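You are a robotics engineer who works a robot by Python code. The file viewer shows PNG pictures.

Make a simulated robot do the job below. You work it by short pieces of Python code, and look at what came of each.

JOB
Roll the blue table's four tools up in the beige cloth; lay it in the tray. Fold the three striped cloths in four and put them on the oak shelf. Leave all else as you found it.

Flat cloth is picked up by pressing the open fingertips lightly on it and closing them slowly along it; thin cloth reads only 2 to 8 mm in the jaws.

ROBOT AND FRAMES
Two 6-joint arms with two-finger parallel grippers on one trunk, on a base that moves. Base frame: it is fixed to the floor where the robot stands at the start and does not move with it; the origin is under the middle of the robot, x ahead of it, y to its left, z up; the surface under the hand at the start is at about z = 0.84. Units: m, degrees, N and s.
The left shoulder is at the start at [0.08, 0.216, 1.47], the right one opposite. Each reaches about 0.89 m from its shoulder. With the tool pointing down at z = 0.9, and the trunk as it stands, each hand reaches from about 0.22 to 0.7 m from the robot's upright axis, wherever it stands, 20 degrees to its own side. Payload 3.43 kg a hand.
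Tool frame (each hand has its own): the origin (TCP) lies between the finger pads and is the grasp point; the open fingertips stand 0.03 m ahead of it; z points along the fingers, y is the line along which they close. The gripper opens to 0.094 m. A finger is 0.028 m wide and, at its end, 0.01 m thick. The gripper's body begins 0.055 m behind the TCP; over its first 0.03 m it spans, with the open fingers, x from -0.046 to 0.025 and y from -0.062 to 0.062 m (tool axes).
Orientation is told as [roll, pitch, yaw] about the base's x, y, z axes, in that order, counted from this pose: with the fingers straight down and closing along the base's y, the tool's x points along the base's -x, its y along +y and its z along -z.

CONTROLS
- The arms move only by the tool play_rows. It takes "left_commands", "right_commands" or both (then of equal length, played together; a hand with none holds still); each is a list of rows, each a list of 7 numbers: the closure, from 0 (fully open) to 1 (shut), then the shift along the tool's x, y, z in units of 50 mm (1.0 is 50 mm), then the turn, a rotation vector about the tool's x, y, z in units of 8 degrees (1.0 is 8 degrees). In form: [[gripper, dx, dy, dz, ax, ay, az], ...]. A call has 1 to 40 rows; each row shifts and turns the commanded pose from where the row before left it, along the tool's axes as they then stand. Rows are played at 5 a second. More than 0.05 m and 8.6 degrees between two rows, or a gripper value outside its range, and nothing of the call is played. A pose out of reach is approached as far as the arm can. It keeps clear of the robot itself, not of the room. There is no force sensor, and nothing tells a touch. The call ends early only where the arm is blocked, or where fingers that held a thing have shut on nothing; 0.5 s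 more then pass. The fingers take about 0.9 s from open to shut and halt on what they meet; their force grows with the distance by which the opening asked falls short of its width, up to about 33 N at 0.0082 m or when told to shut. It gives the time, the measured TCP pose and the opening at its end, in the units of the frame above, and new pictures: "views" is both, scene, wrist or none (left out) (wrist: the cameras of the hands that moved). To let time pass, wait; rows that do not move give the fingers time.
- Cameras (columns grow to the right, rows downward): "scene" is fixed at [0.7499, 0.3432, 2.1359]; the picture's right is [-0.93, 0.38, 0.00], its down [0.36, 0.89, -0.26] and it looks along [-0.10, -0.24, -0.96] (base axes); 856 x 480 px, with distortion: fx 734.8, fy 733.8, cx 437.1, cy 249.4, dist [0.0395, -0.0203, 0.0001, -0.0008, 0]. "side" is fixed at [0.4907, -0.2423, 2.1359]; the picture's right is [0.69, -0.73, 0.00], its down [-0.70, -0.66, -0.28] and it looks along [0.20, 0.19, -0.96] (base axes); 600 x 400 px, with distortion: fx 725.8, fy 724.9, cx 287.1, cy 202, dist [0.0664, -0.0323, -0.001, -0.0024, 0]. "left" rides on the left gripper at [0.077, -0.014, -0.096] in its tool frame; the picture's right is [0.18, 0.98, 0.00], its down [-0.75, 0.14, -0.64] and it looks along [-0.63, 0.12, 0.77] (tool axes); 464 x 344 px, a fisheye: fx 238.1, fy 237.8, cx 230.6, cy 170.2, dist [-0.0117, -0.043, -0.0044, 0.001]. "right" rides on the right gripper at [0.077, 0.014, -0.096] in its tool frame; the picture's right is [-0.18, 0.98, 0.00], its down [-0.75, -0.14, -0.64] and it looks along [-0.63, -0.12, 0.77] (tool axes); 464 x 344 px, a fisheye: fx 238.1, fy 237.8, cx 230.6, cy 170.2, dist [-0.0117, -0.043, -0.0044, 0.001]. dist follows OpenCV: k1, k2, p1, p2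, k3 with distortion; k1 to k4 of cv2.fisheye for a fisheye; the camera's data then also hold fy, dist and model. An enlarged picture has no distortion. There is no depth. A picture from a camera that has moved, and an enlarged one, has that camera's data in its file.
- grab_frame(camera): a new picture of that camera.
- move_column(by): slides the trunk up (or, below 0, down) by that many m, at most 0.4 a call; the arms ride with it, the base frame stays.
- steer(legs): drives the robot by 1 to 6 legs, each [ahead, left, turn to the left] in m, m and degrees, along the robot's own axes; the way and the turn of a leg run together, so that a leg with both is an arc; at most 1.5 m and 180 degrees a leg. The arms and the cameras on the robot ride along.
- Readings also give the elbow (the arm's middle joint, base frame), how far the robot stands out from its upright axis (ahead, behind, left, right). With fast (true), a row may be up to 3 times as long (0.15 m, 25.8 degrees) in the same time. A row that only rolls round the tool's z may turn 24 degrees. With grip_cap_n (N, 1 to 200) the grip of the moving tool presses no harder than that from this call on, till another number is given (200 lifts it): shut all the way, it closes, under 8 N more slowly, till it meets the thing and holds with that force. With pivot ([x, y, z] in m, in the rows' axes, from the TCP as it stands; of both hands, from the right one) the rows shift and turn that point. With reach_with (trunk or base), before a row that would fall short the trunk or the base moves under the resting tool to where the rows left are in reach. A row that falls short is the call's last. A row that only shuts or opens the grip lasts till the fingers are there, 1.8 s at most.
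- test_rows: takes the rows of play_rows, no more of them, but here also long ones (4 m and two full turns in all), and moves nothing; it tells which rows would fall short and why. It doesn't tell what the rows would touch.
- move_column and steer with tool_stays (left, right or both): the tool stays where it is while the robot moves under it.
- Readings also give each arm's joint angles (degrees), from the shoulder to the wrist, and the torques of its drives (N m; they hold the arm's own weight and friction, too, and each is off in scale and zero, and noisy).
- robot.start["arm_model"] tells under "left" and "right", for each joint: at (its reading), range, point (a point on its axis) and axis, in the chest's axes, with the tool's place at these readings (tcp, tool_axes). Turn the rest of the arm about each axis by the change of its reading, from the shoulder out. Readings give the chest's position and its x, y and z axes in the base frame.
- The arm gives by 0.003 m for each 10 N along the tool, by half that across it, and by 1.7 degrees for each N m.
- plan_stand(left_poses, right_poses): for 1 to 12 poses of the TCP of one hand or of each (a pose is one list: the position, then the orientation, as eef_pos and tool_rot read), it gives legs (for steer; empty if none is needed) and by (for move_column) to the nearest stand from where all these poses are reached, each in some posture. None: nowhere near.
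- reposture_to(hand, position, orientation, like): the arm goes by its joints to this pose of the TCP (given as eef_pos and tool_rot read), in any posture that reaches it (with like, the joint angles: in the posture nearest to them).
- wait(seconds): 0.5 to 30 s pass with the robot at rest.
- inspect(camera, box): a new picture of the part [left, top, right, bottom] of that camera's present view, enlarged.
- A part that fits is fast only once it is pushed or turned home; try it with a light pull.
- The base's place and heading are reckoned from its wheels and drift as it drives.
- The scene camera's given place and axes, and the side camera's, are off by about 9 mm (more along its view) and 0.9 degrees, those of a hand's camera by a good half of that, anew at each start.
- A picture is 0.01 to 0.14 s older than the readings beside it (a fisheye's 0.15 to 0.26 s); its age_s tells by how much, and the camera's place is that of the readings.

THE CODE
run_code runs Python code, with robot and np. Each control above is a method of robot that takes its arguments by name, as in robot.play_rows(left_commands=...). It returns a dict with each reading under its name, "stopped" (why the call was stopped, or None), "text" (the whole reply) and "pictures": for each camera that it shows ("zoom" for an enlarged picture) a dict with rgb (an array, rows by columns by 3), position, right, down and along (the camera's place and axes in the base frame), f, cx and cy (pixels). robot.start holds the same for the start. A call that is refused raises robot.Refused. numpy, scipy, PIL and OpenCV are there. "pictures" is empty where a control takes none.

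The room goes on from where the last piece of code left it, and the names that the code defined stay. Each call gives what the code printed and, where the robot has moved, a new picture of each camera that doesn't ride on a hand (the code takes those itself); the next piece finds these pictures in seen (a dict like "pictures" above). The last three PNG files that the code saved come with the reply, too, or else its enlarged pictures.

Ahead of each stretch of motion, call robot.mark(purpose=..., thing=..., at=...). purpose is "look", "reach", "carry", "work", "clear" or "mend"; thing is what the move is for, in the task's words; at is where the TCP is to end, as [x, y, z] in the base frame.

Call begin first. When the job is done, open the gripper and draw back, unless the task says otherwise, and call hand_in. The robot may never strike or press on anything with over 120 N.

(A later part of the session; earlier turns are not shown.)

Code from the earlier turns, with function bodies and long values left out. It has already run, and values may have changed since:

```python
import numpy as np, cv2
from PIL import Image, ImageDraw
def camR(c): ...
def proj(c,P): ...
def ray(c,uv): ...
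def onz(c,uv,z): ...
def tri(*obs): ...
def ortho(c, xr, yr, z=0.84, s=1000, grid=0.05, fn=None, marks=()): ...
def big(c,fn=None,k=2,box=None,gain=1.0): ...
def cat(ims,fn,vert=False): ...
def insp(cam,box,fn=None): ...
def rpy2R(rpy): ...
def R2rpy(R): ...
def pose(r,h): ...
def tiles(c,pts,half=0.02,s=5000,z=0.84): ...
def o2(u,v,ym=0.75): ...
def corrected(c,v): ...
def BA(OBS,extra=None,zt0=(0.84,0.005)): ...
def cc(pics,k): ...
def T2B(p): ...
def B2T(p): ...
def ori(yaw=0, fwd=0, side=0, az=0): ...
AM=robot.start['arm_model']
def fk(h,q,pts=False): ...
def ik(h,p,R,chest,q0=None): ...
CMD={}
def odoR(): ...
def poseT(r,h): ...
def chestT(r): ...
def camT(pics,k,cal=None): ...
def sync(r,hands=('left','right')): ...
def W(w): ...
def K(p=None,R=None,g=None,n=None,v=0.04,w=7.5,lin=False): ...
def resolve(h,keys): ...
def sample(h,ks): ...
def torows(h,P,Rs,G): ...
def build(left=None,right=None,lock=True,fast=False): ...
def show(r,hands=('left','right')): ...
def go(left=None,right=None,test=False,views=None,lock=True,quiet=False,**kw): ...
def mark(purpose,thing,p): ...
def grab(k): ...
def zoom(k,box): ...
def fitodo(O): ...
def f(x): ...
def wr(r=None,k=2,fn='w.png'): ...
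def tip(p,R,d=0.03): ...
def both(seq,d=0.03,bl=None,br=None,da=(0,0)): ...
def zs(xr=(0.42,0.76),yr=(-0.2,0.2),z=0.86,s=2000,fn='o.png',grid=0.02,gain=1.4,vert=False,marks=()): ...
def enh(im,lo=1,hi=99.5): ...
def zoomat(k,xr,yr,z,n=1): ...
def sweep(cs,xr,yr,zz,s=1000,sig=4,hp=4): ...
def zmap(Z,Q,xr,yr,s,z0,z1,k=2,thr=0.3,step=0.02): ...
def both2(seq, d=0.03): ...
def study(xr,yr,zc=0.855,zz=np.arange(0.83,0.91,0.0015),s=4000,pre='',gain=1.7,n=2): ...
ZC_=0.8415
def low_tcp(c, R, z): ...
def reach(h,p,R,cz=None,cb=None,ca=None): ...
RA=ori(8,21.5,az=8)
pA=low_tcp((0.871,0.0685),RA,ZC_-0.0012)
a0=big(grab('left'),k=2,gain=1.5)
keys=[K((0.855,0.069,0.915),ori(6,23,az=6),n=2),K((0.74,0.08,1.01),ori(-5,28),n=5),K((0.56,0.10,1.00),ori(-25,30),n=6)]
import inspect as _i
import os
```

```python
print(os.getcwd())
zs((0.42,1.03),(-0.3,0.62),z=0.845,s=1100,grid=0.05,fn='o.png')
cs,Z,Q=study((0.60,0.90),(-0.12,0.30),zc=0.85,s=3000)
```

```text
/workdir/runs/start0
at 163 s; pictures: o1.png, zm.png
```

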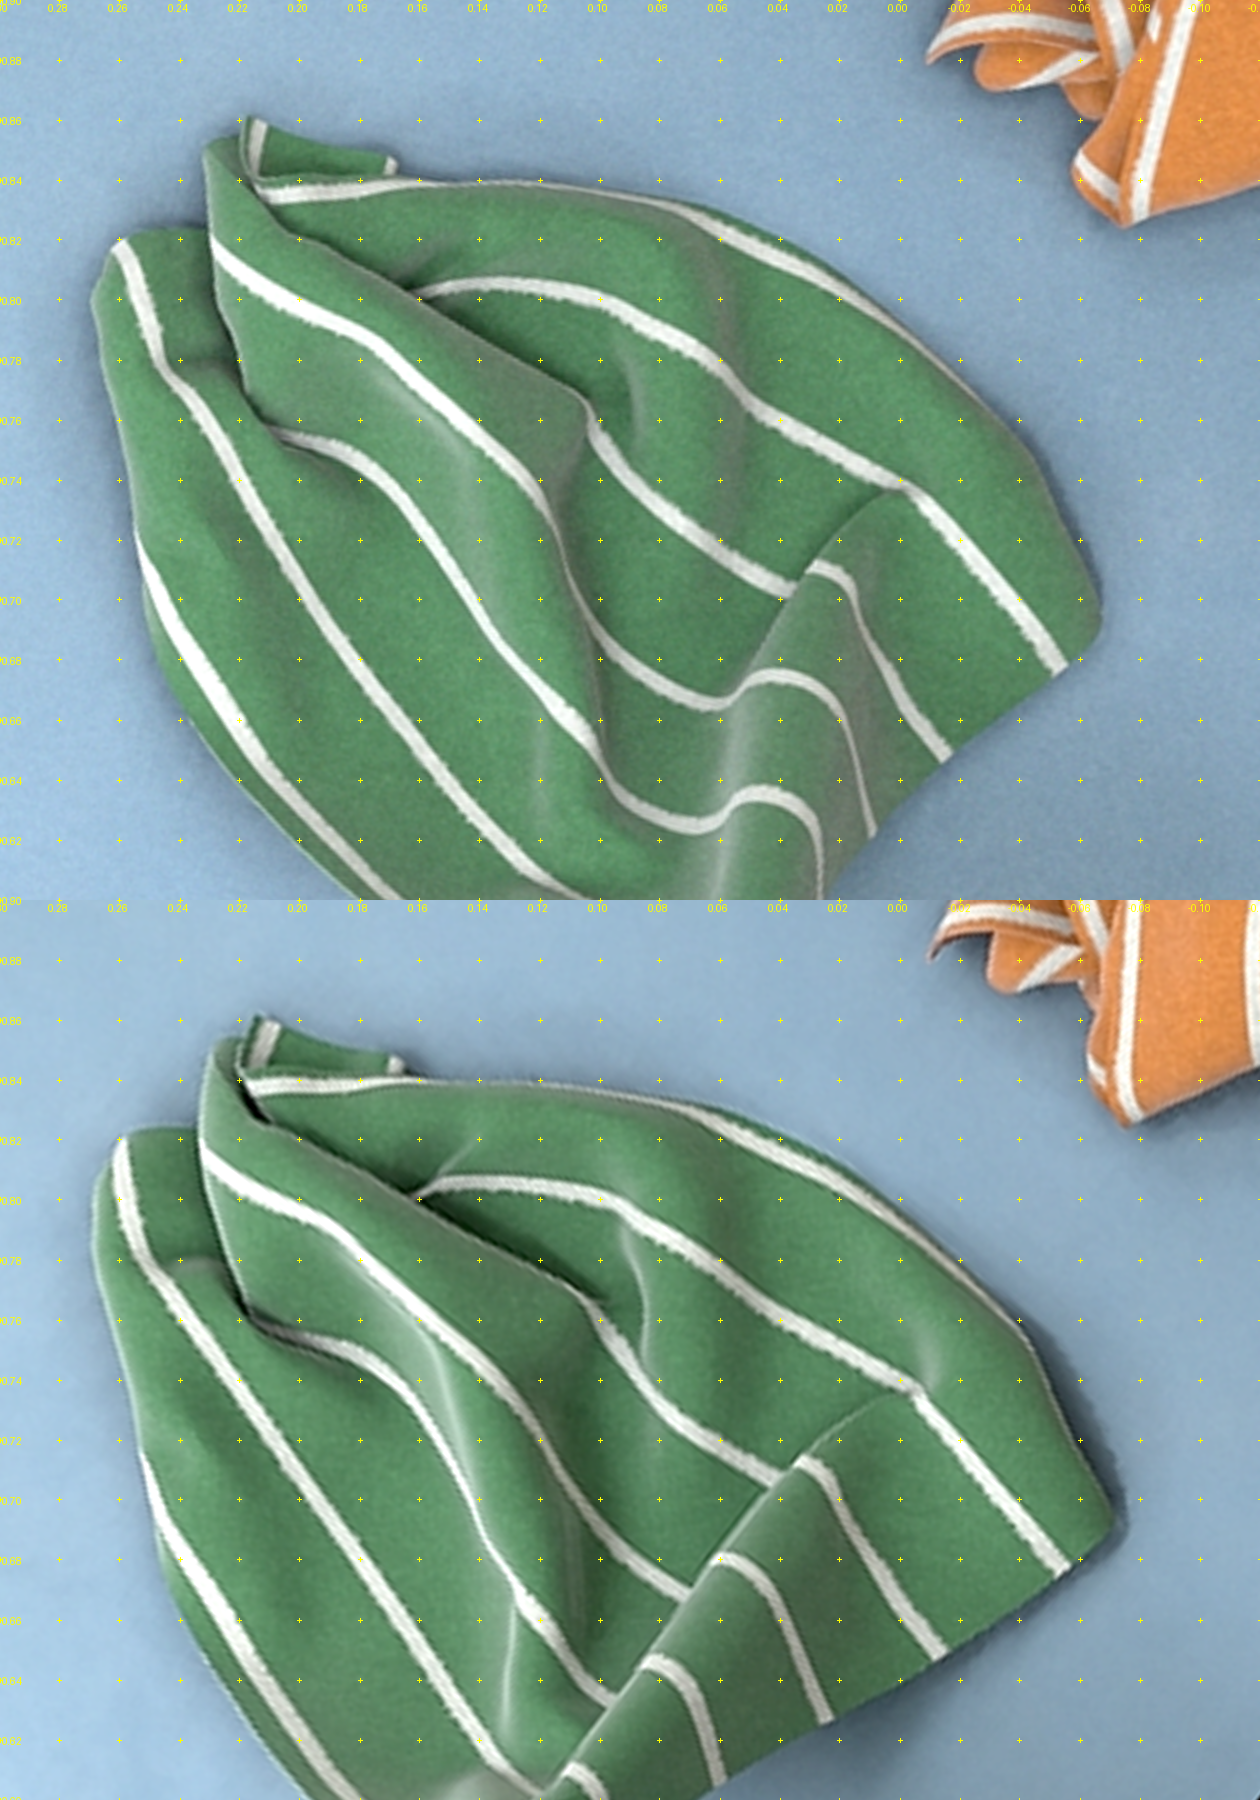

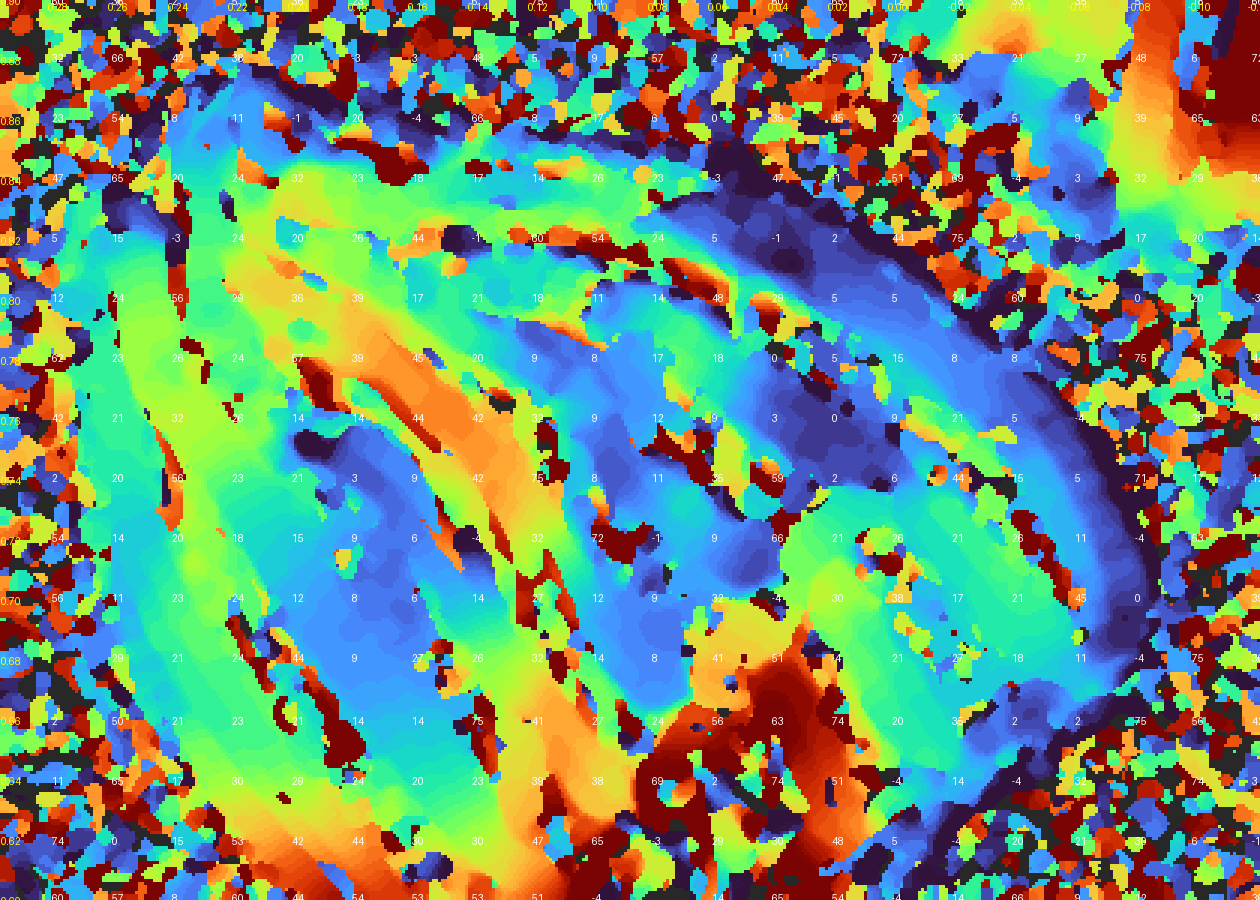

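View /workdir/runs/start0/o.png

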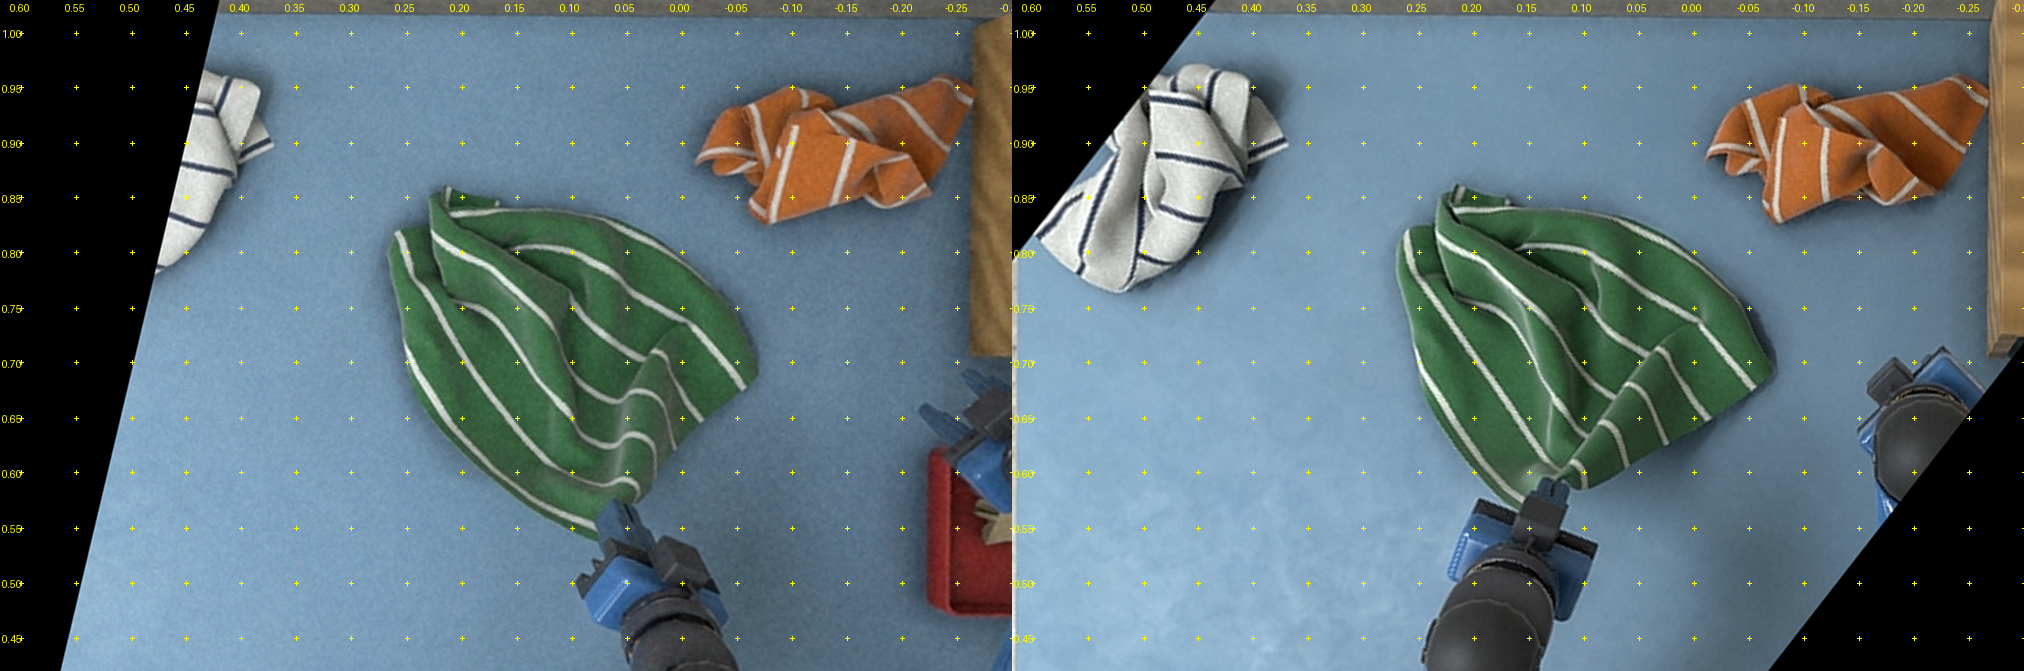

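```python
R1=ori(-60,45)
p1=np.array([0.60,0.07,1.17])
reach('left',p1,R1)
keys=[K(p1,R1,n=9)]
go(left=keys,test=True)
mark('work','green striped cloth',p1)
r=go(left=keys)
wr()
zs((0.45,0.95),(-0.25,0.35),z=0.86,s=1600,grid=0.05,fn='o2.png')
```

```text
left [0.6  0.07 1.17] q [ -31   17    0  143  -24 -115  -49] e 0.0110 elbow [0.33 0.14 1.02]
rows 9
left hand would fall short: row 7, 8, 9 (row 7: joint 5 at its end (1 is at the shoulder); short by 0.021 m and 4.0 degrees; the last pose is in reach with the trunk moved by 0.05 m; with reach_with the robot looks for a place from which the rows are in reach)
t=164.9 stopped=None chest=[ 0.127 -0.002  1.35 ]
 left p=[0.588  0.0795 1.1118] err_mm=[-12.    9.5 -58.2] ang=12.7 w=0.0022 q=[-29, 11, 0, 142, -21, -115, -35] tq=[0.18, 11.48, -0.04, 4.74, -0.02, 0.5, -0.03]
clock: 164.9
left_eef_pos: [0.5911, -0.0134, 1.1118]
left_tool_rot: [32.7, -24.8, -64.4]
left_width: 0.0022
left_joint angles: [-29.1, 11.4, 0.0, 141.6, -21.4, -115.3, -34.6]
left_joint torques: [0.18, 11.48, -0.04, 4.74, -0.02, 0.5, -0.03]
left_elbow: [0.32, 0.114, 1.003]
left hand out of reach, approached as far as the arm can: row 7 (row 7: joint 5 at its end (1 is at the shoulder); short by 0.021 m and 4.0 degrees)
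right_eef_pos: [0.6182, -0.3013, 0.9597]
right_tool_rot: [-13.0, -12.6, 37.5]
right_width: 0.0332
right_joint angles: [-2.4, 11.6, 0.0, 113.3, -0.8, -107.0, -43.1]
right_joint torques: [1.52, 11.84, 0.25, 6.75, 0.01, 0.13, -0.03]
right_elbow: [0.276, -0.258, 1.003]
left joints
Traceback (most recent call last):
  File "code71", line 7, in <module>
    r=go(left=keys)
RuntimeError: stopped or short
at 165 s; pictures: scene, side
```

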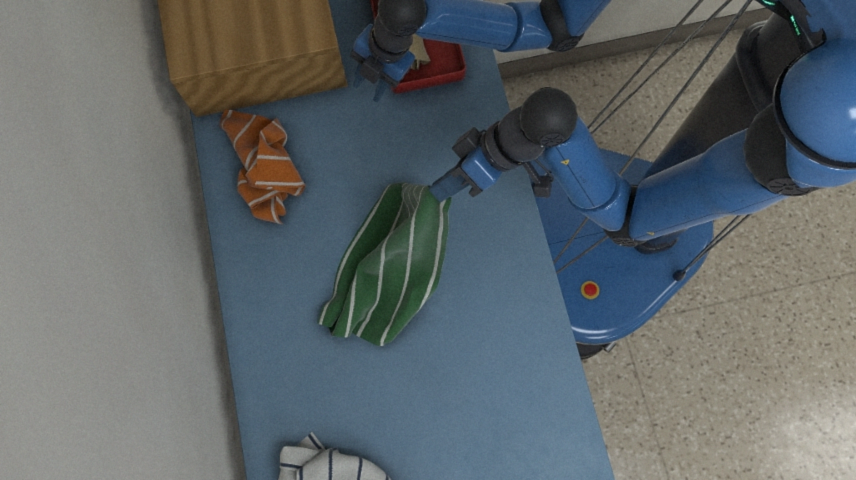

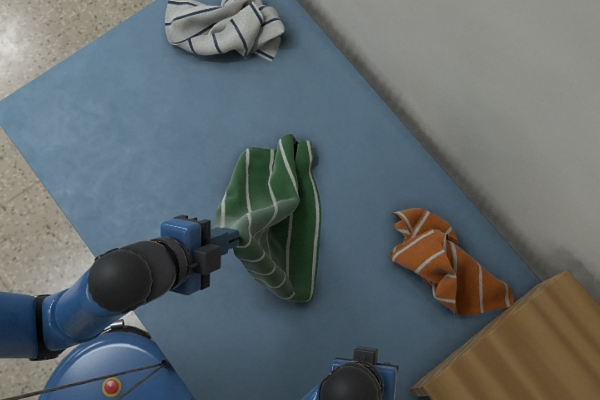

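```python
def chk(left=None,right=None,lock=True,fast=False):
    S=build(left,right,lock,fast); N=len(next(iter(S.values()))[0])
    idx=np.arange(N) if N<=40 else np.unique(np.round(np.linspace(0,N-1,40)).astype(int))
    rows={h:torows(h,*[x[idx] for x in S[h]]) for h in S}
    t=robot.test_rows(**{h+'_commands':rows[h] for h in rows})['text']
    ok='fall short' not in t
    if not ok: print('rows',N,t[:700])
    return ok
def sgo(purpose,thing,at,left=None,right=None,lock=True,**kw):
    if not chk(left,right,lock,kw.get('fast',False)): raise RuntimeError('not played')
    mark(purpose,thing,at); return go(left,right,lock=lock,**kw)
wr()
zs((0.45,0.95),(-0.25,0.35),z=0.86,s=1600,grid=0.05,fn='o2.png')
print(CMD['left'][0],CMD['left'][1])
```

```text
[0.588  0.0795 1.1118] [[-0.5174  0.5623  0.6451]
 [ 0.7459  0.6659  0.0179]
 [-0.4195  0.4904 -0.7639]]
at 165 s; pictures: w.png, o2.png
```

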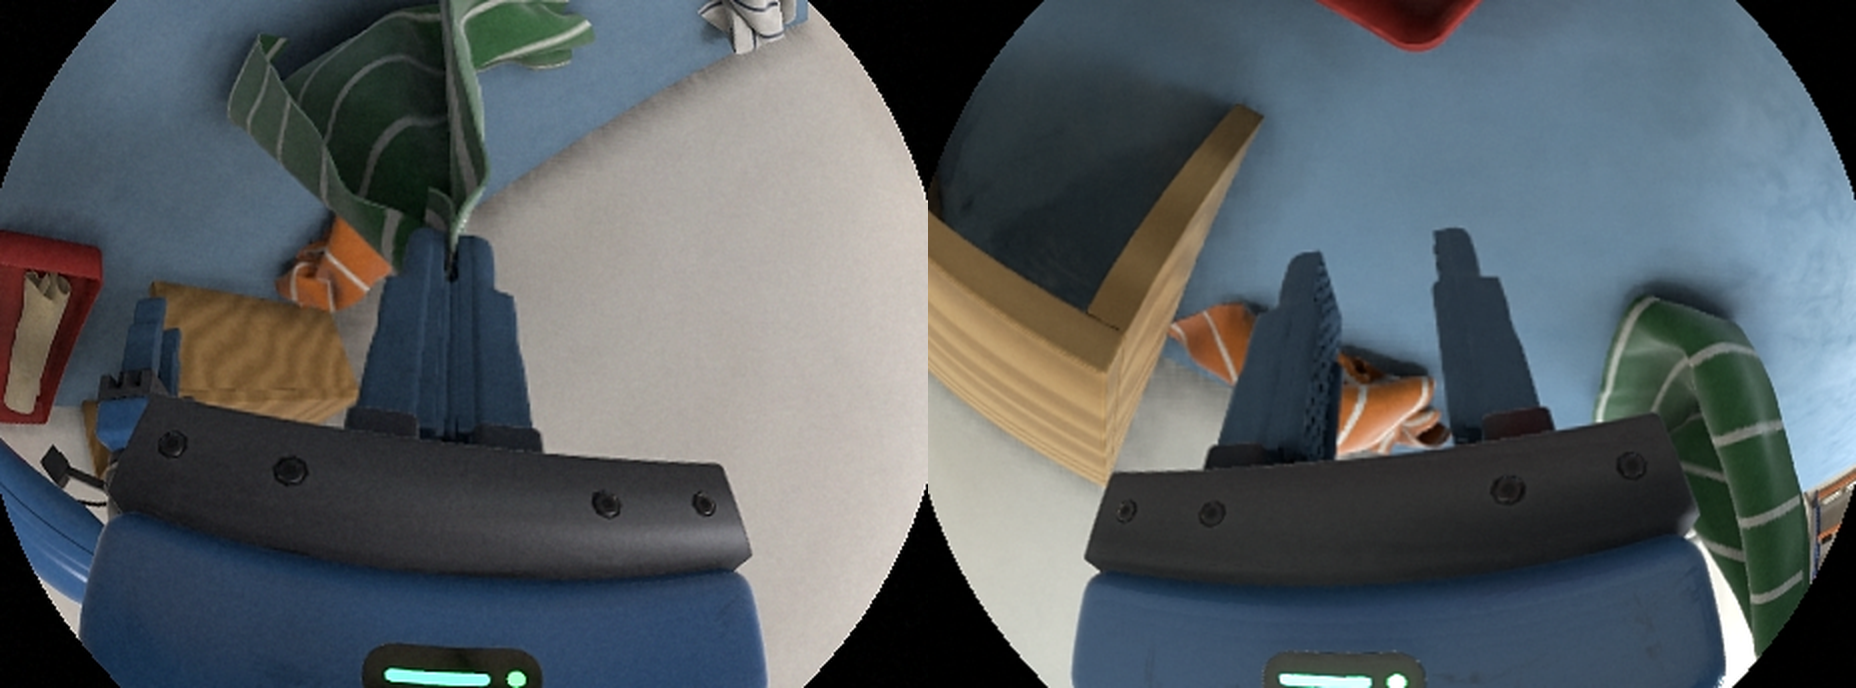

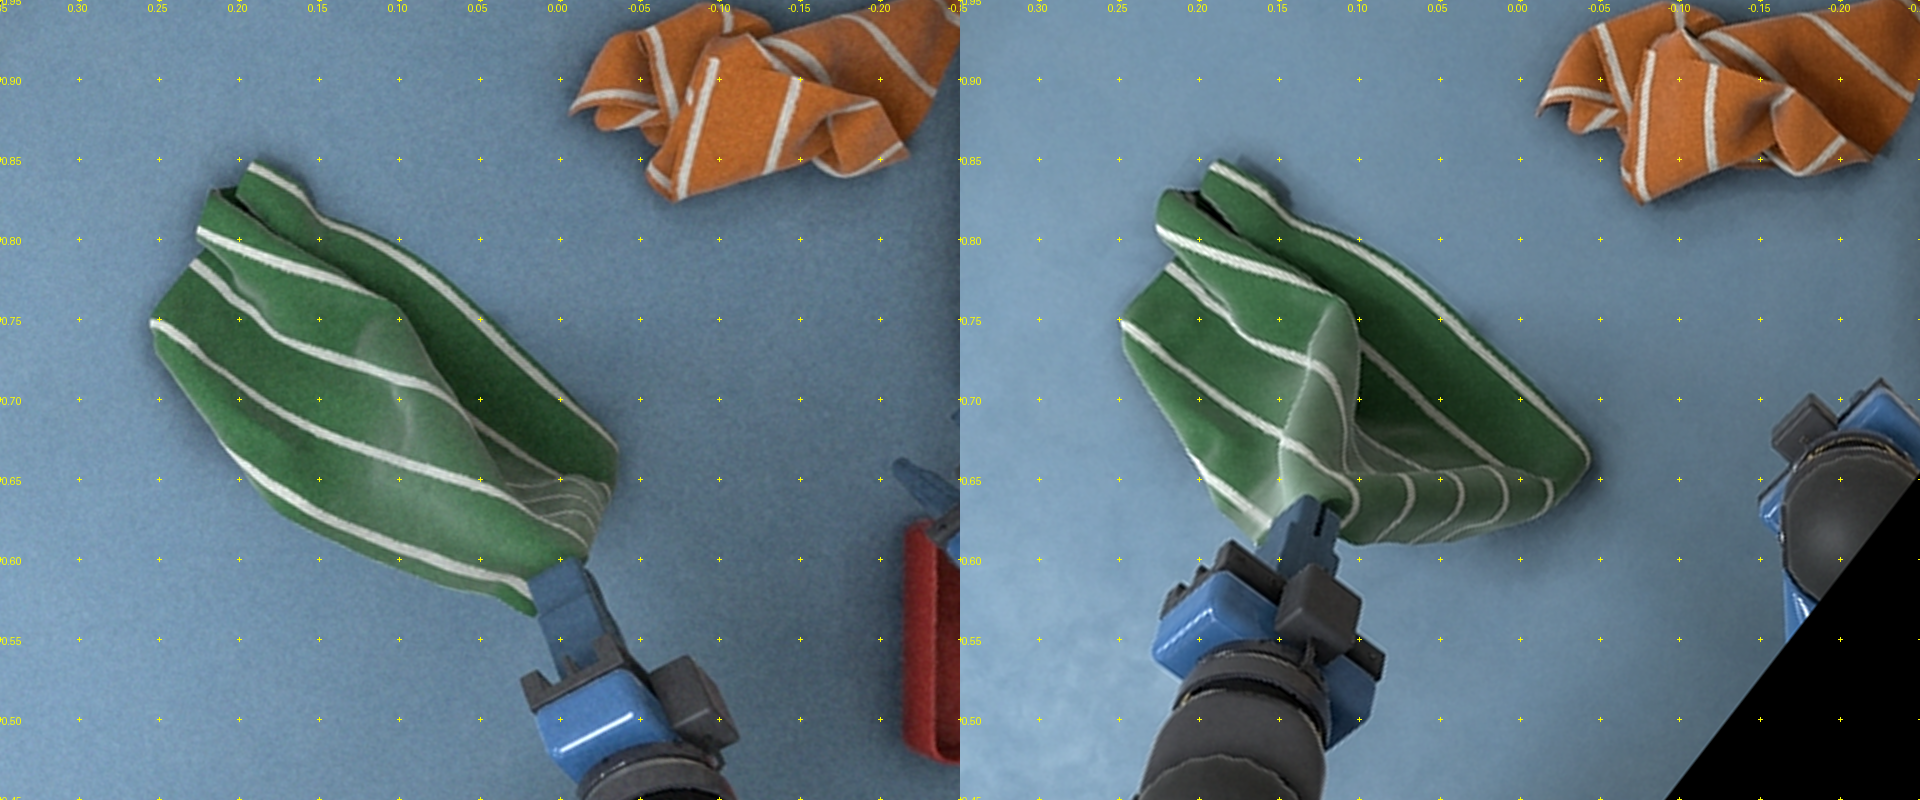

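```python
zl=zoom('left',[90,0,250,140]); zr=zoom('right',[310,120,464,300])
print(zl['rgb'].shape,zr['rgb'].shape)
cat([big(zl,k=2,gain=1.8),big(zr,k=2,gain=1.6)],'z.png')
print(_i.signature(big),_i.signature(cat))
```

```text
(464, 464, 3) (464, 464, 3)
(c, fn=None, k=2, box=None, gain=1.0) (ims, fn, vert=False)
at 165 s; pictures: z.png
```

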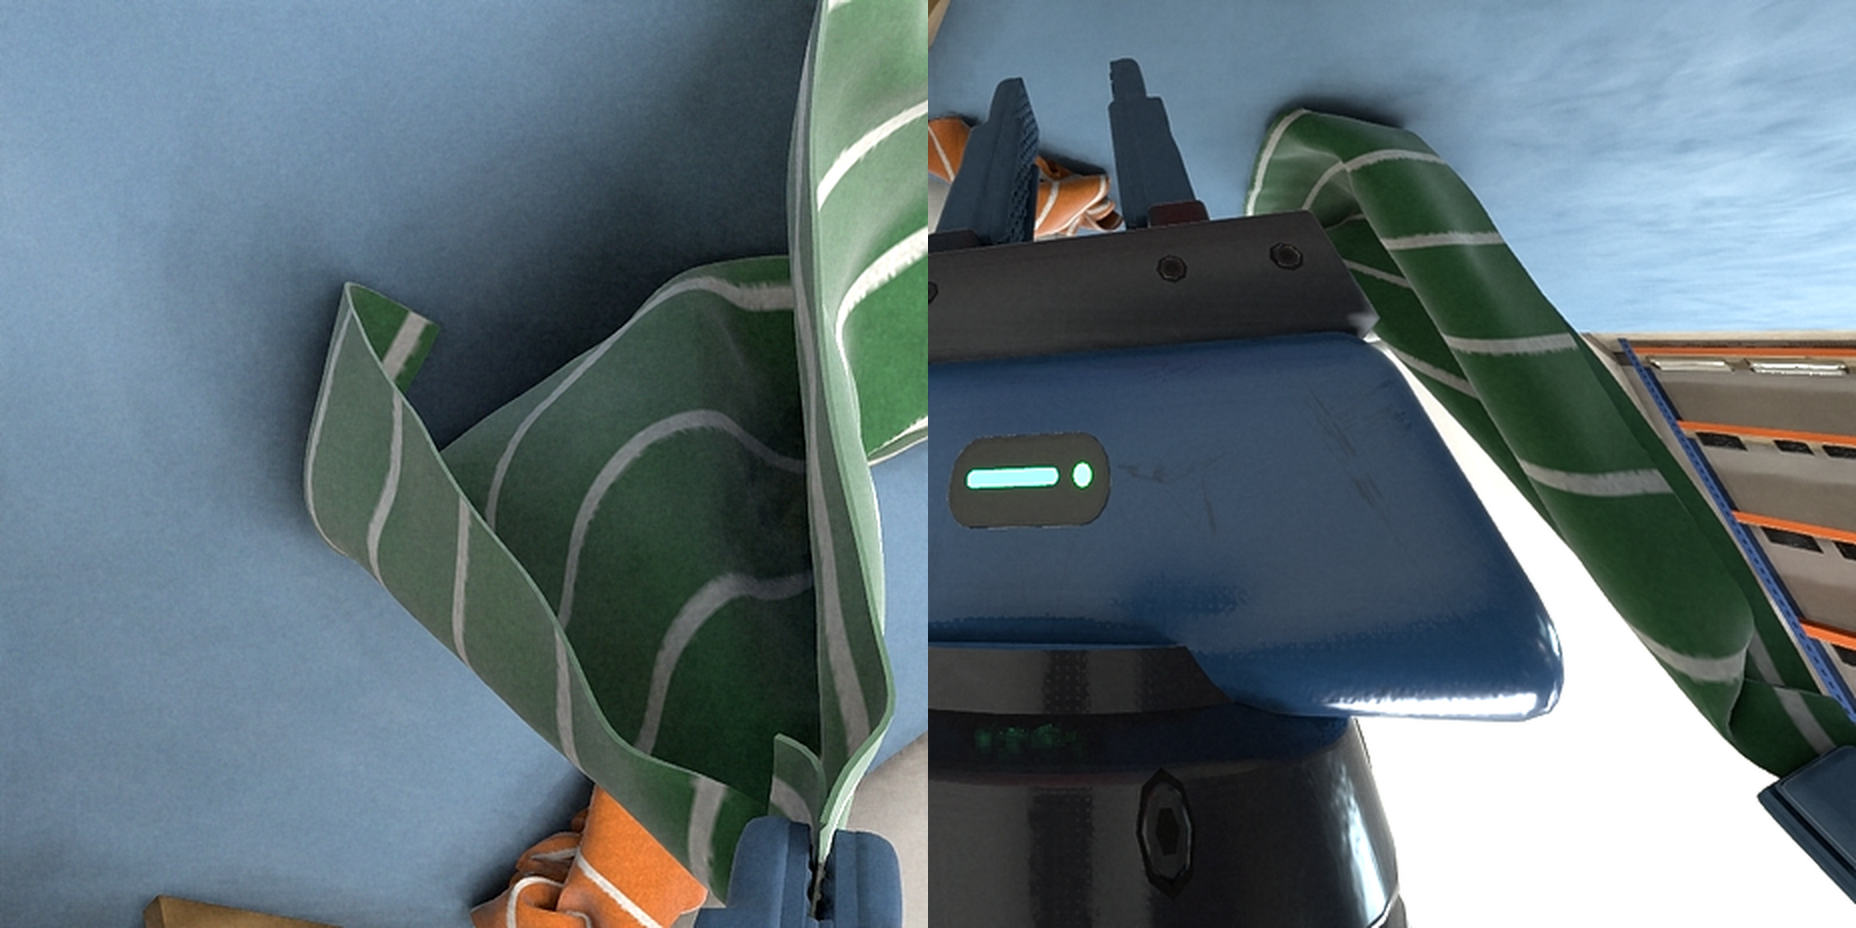

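```python
for nm,uv in (('B',(438,325)),('fold',(347,285)),('s7 far',(400,388))):
    print(nm,np.round(onz(zl,np.array(uv)/2,0.842),3))
cs=[zoomat(k,(0.58,0.72),(-0.08,0.14),(0.84,1.08)) for k in ('scene','side')]
cat([big(c,k=2,gain=1.8) for c in cs],'z.png',vert=True)
```

```text
B [0.65  0.035 0.842]
fold [0.626 0.027 0.842]
s7 far [0.652 0.012 0.842]
at 165 s; pictures: z.png
```

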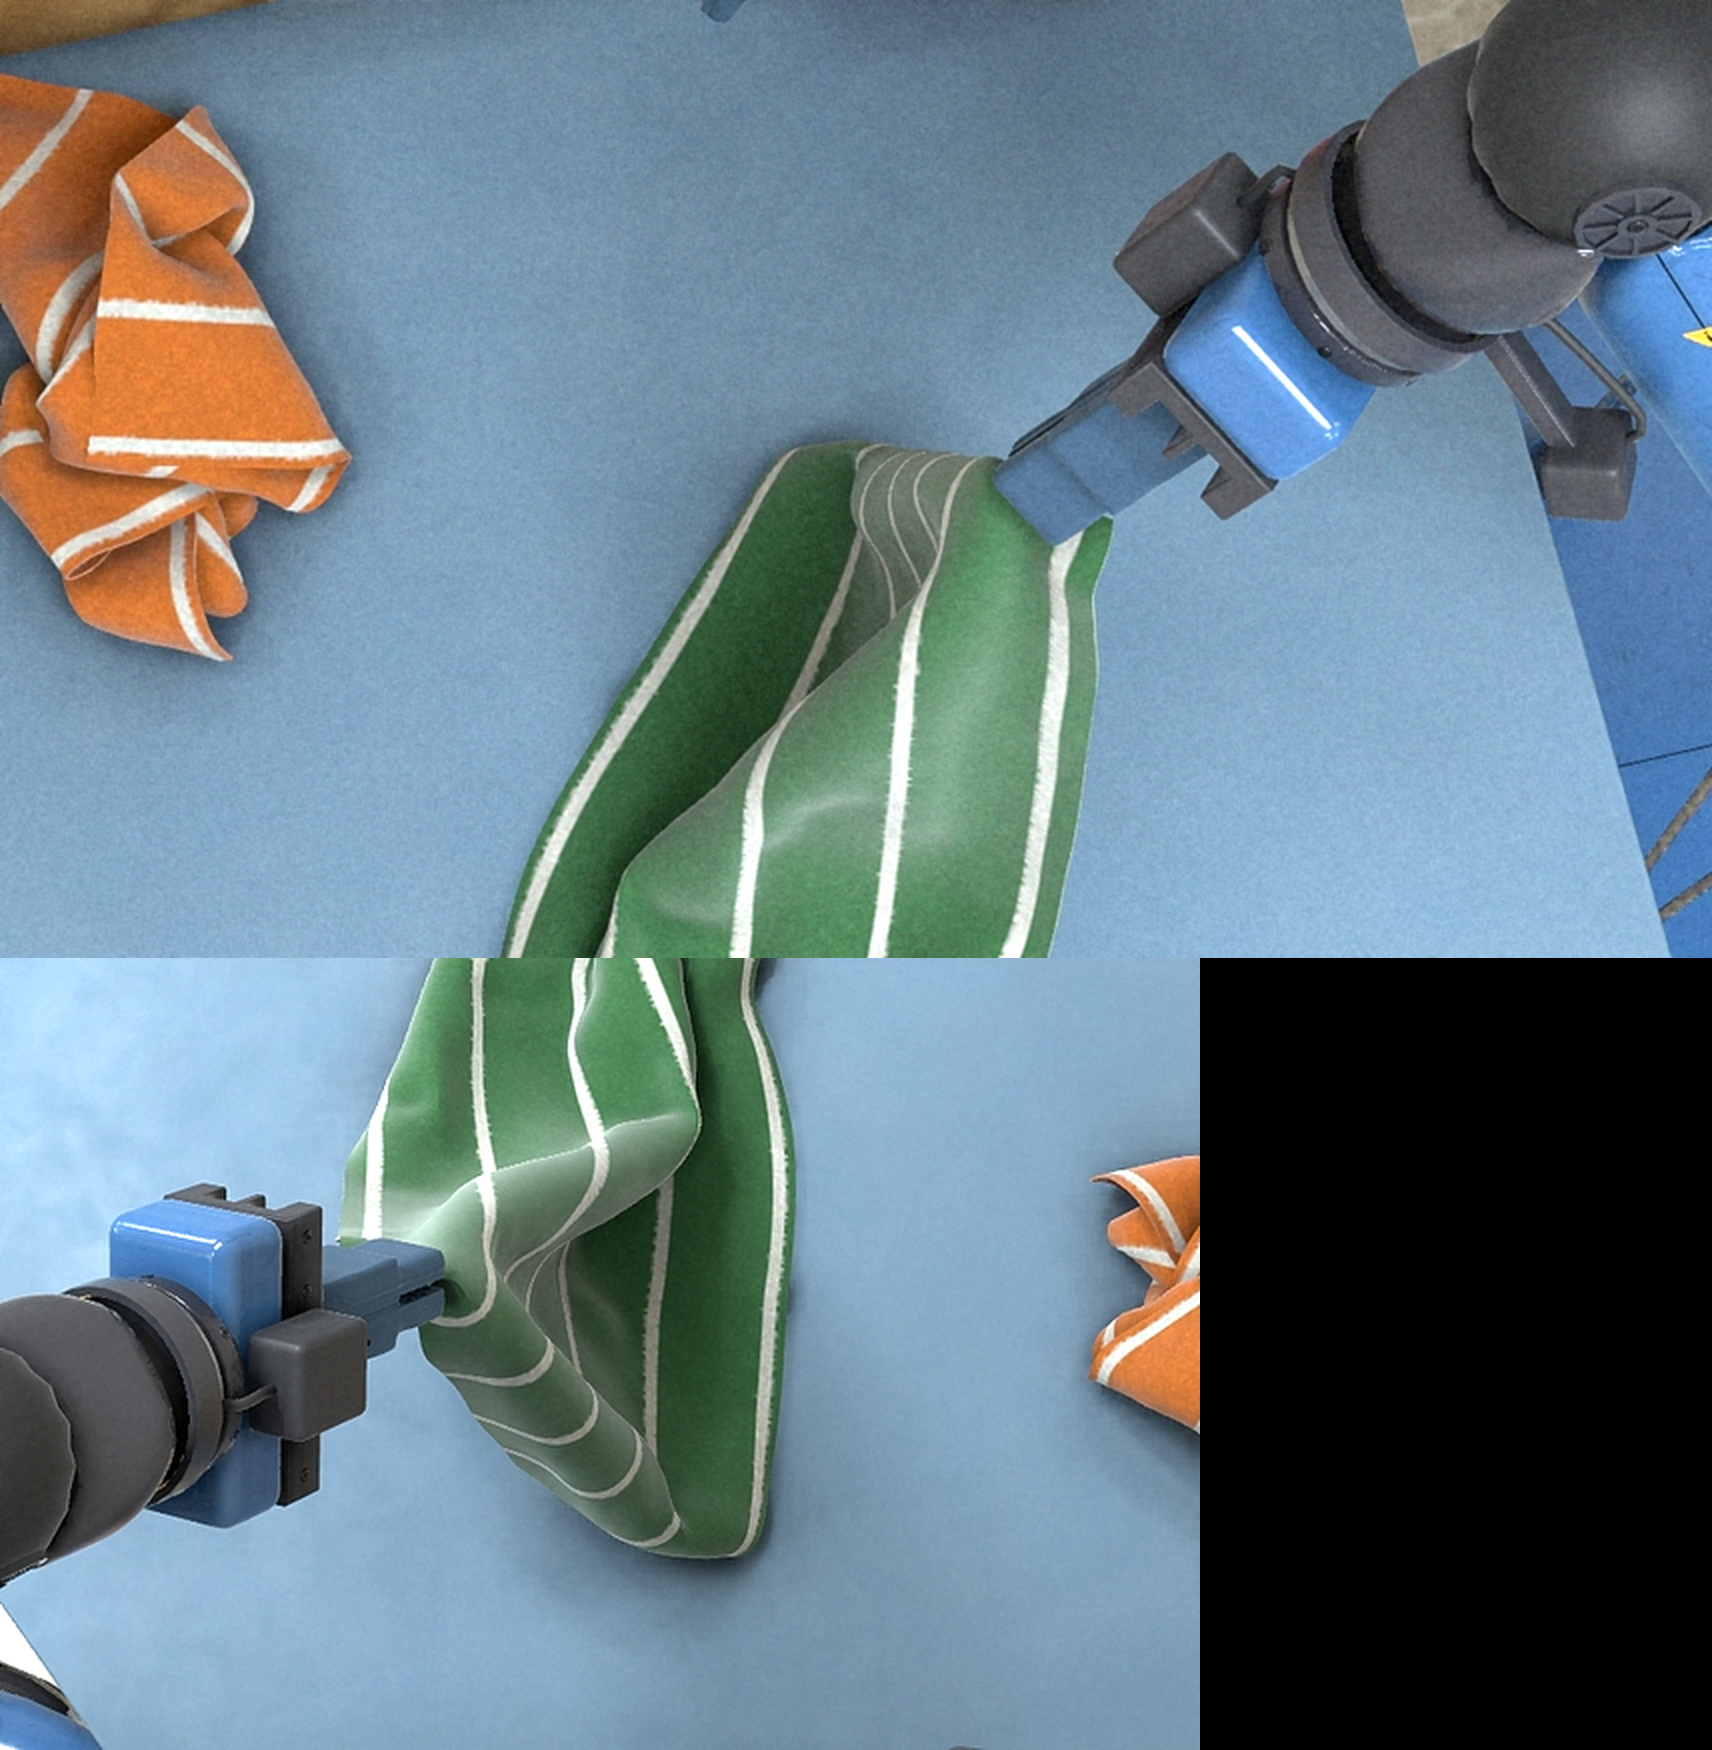

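```python
print(AM['right']['range'])
mark('work','green striped cloth',CMD['left'][0]+[0,0,0.13])
r=robot.move_column(by=0.13); sync(r); show(r)
wr()
zl=zoom('left',[90,0,300,140])
cs=[zoomat(k,(0.55,0.78),(-0.08,0.2),(0.84,1.2)) for k in ('scene','side')]
cat([big(zl,k=2,gain=1.8)]+[big(c,k=1,gain=1.8) for c in cs],'z.png')
```

```text
[[-107.0, 107.0], [-66.0, 124.0], [0.0, 0.0], [2.0, 147.0], [-164.0, 164.0], [-115.0, 115.0], [-172.0, 172.0]]
t=167.5 stopped=None chest=[ 0.126 -0.001  1.48 ]
 left p=[0.5885 0.0802 1.2411] err_mm=[0. 0. 0.] ang=0.0 w=0.0022 q=[-29, 11, 0, 142, -21, -115, -34] tq=[0.04, 12.51, 0.0, 5.09, -0.29, 0.41, -0.09]
 right p=[ 0.6604 -0.2008  1.0892] err_mm=[0. 0. 0.] ang=0.0 w=0.0332 q=[-2, 12, 0, 113, -1, -107, -43] tq=[1.59, 12.17, 0.33, 7.05, -0.04, 0.05, -0.04]
at 169 s; pictures: scene, side, w.png
```

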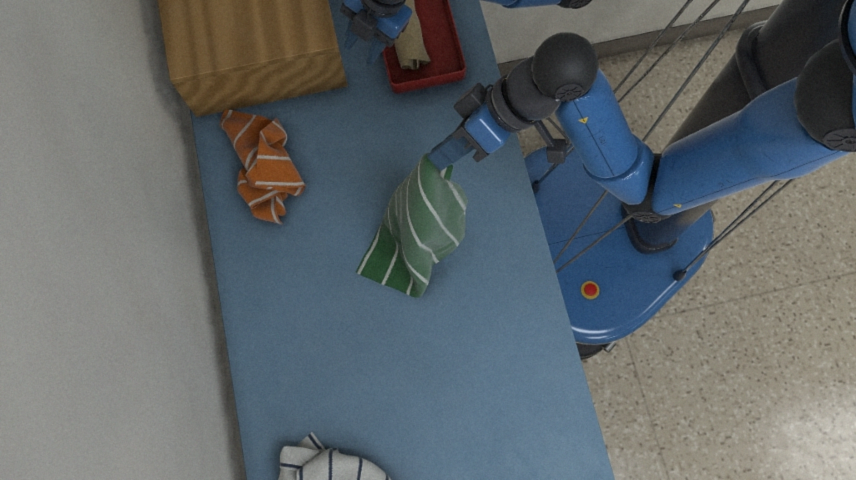

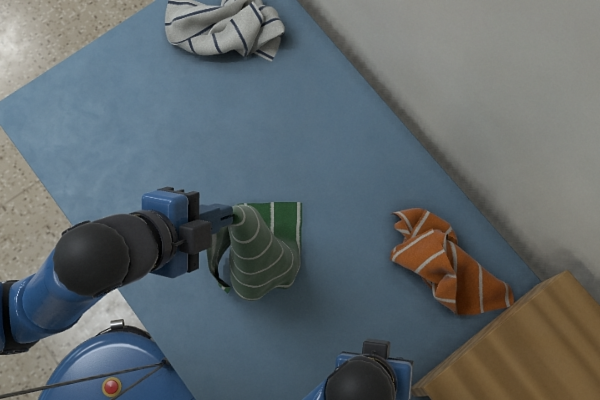

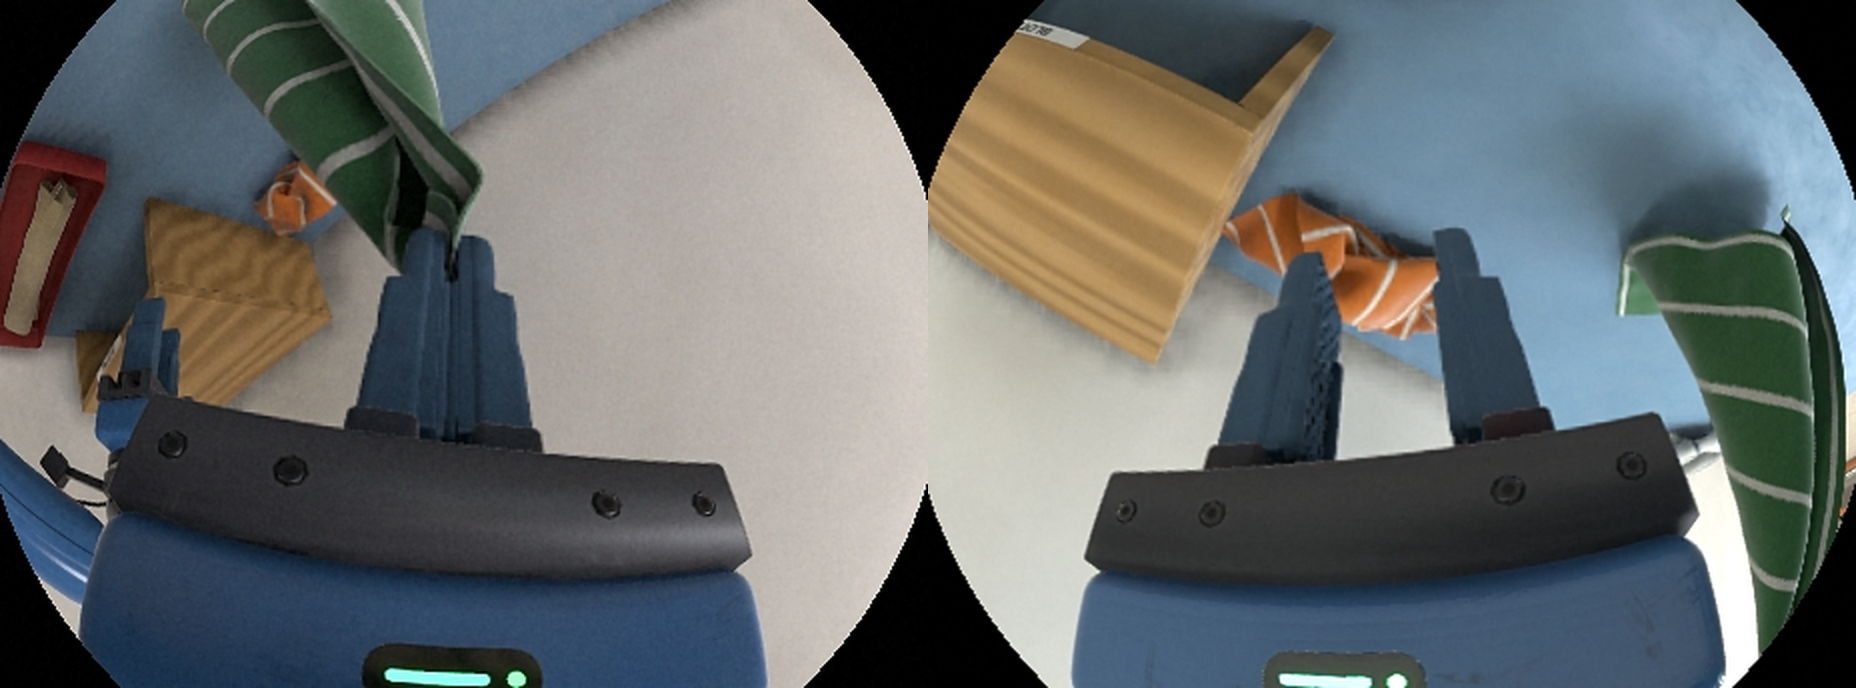

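View /workdir/runs/start0/z.png

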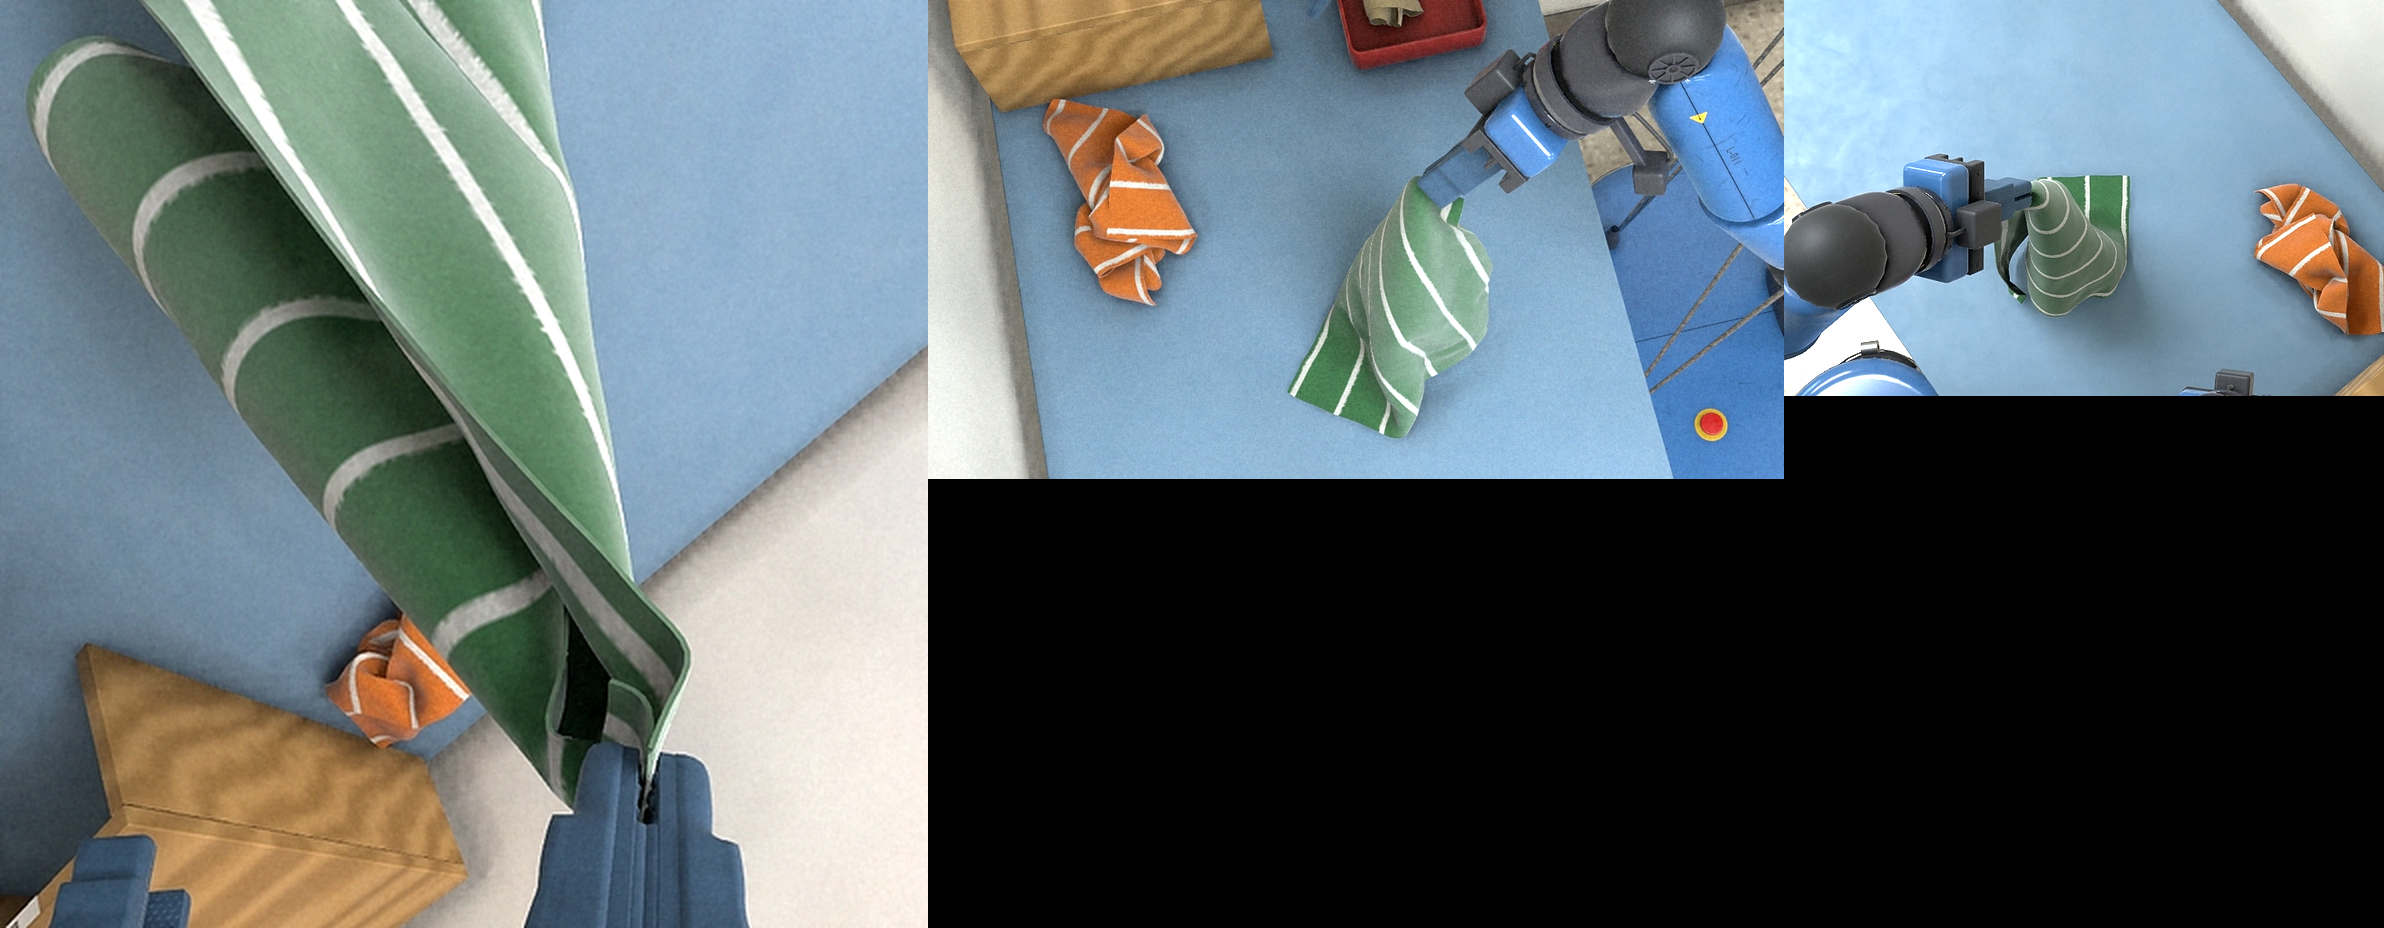

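```python
z1=zoom('right',[390,70,464,170]); z2=zoom('side',[190,190,290,310]); z3=zoom('scene',[400,140,490,260]); z4=zoom('left',[110,0,190,50])
def fit(c,h=700,gain=1.7):
    im=Image.fromarray((255*np.clip(c['rgb']/255*gain,0,1)**0.8).astype(np.uint8)); k=h/im.height
    print(im.size,'k=%.3f'%k); return im.resize((int(im.width*k),h),Image.LANCZOS)
cat([fit(z1,928),fit(z2,800)],'z.png'); cat([fit(z3,960),fit(z4,928)],'z2.png')
```

```text
(464, 464) k=2.000
(600, 396) k=2.020
(856, 479) k=2.004
(464, 464) k=2.000
at 171 s; pictures: none, as the robot has not moved
```

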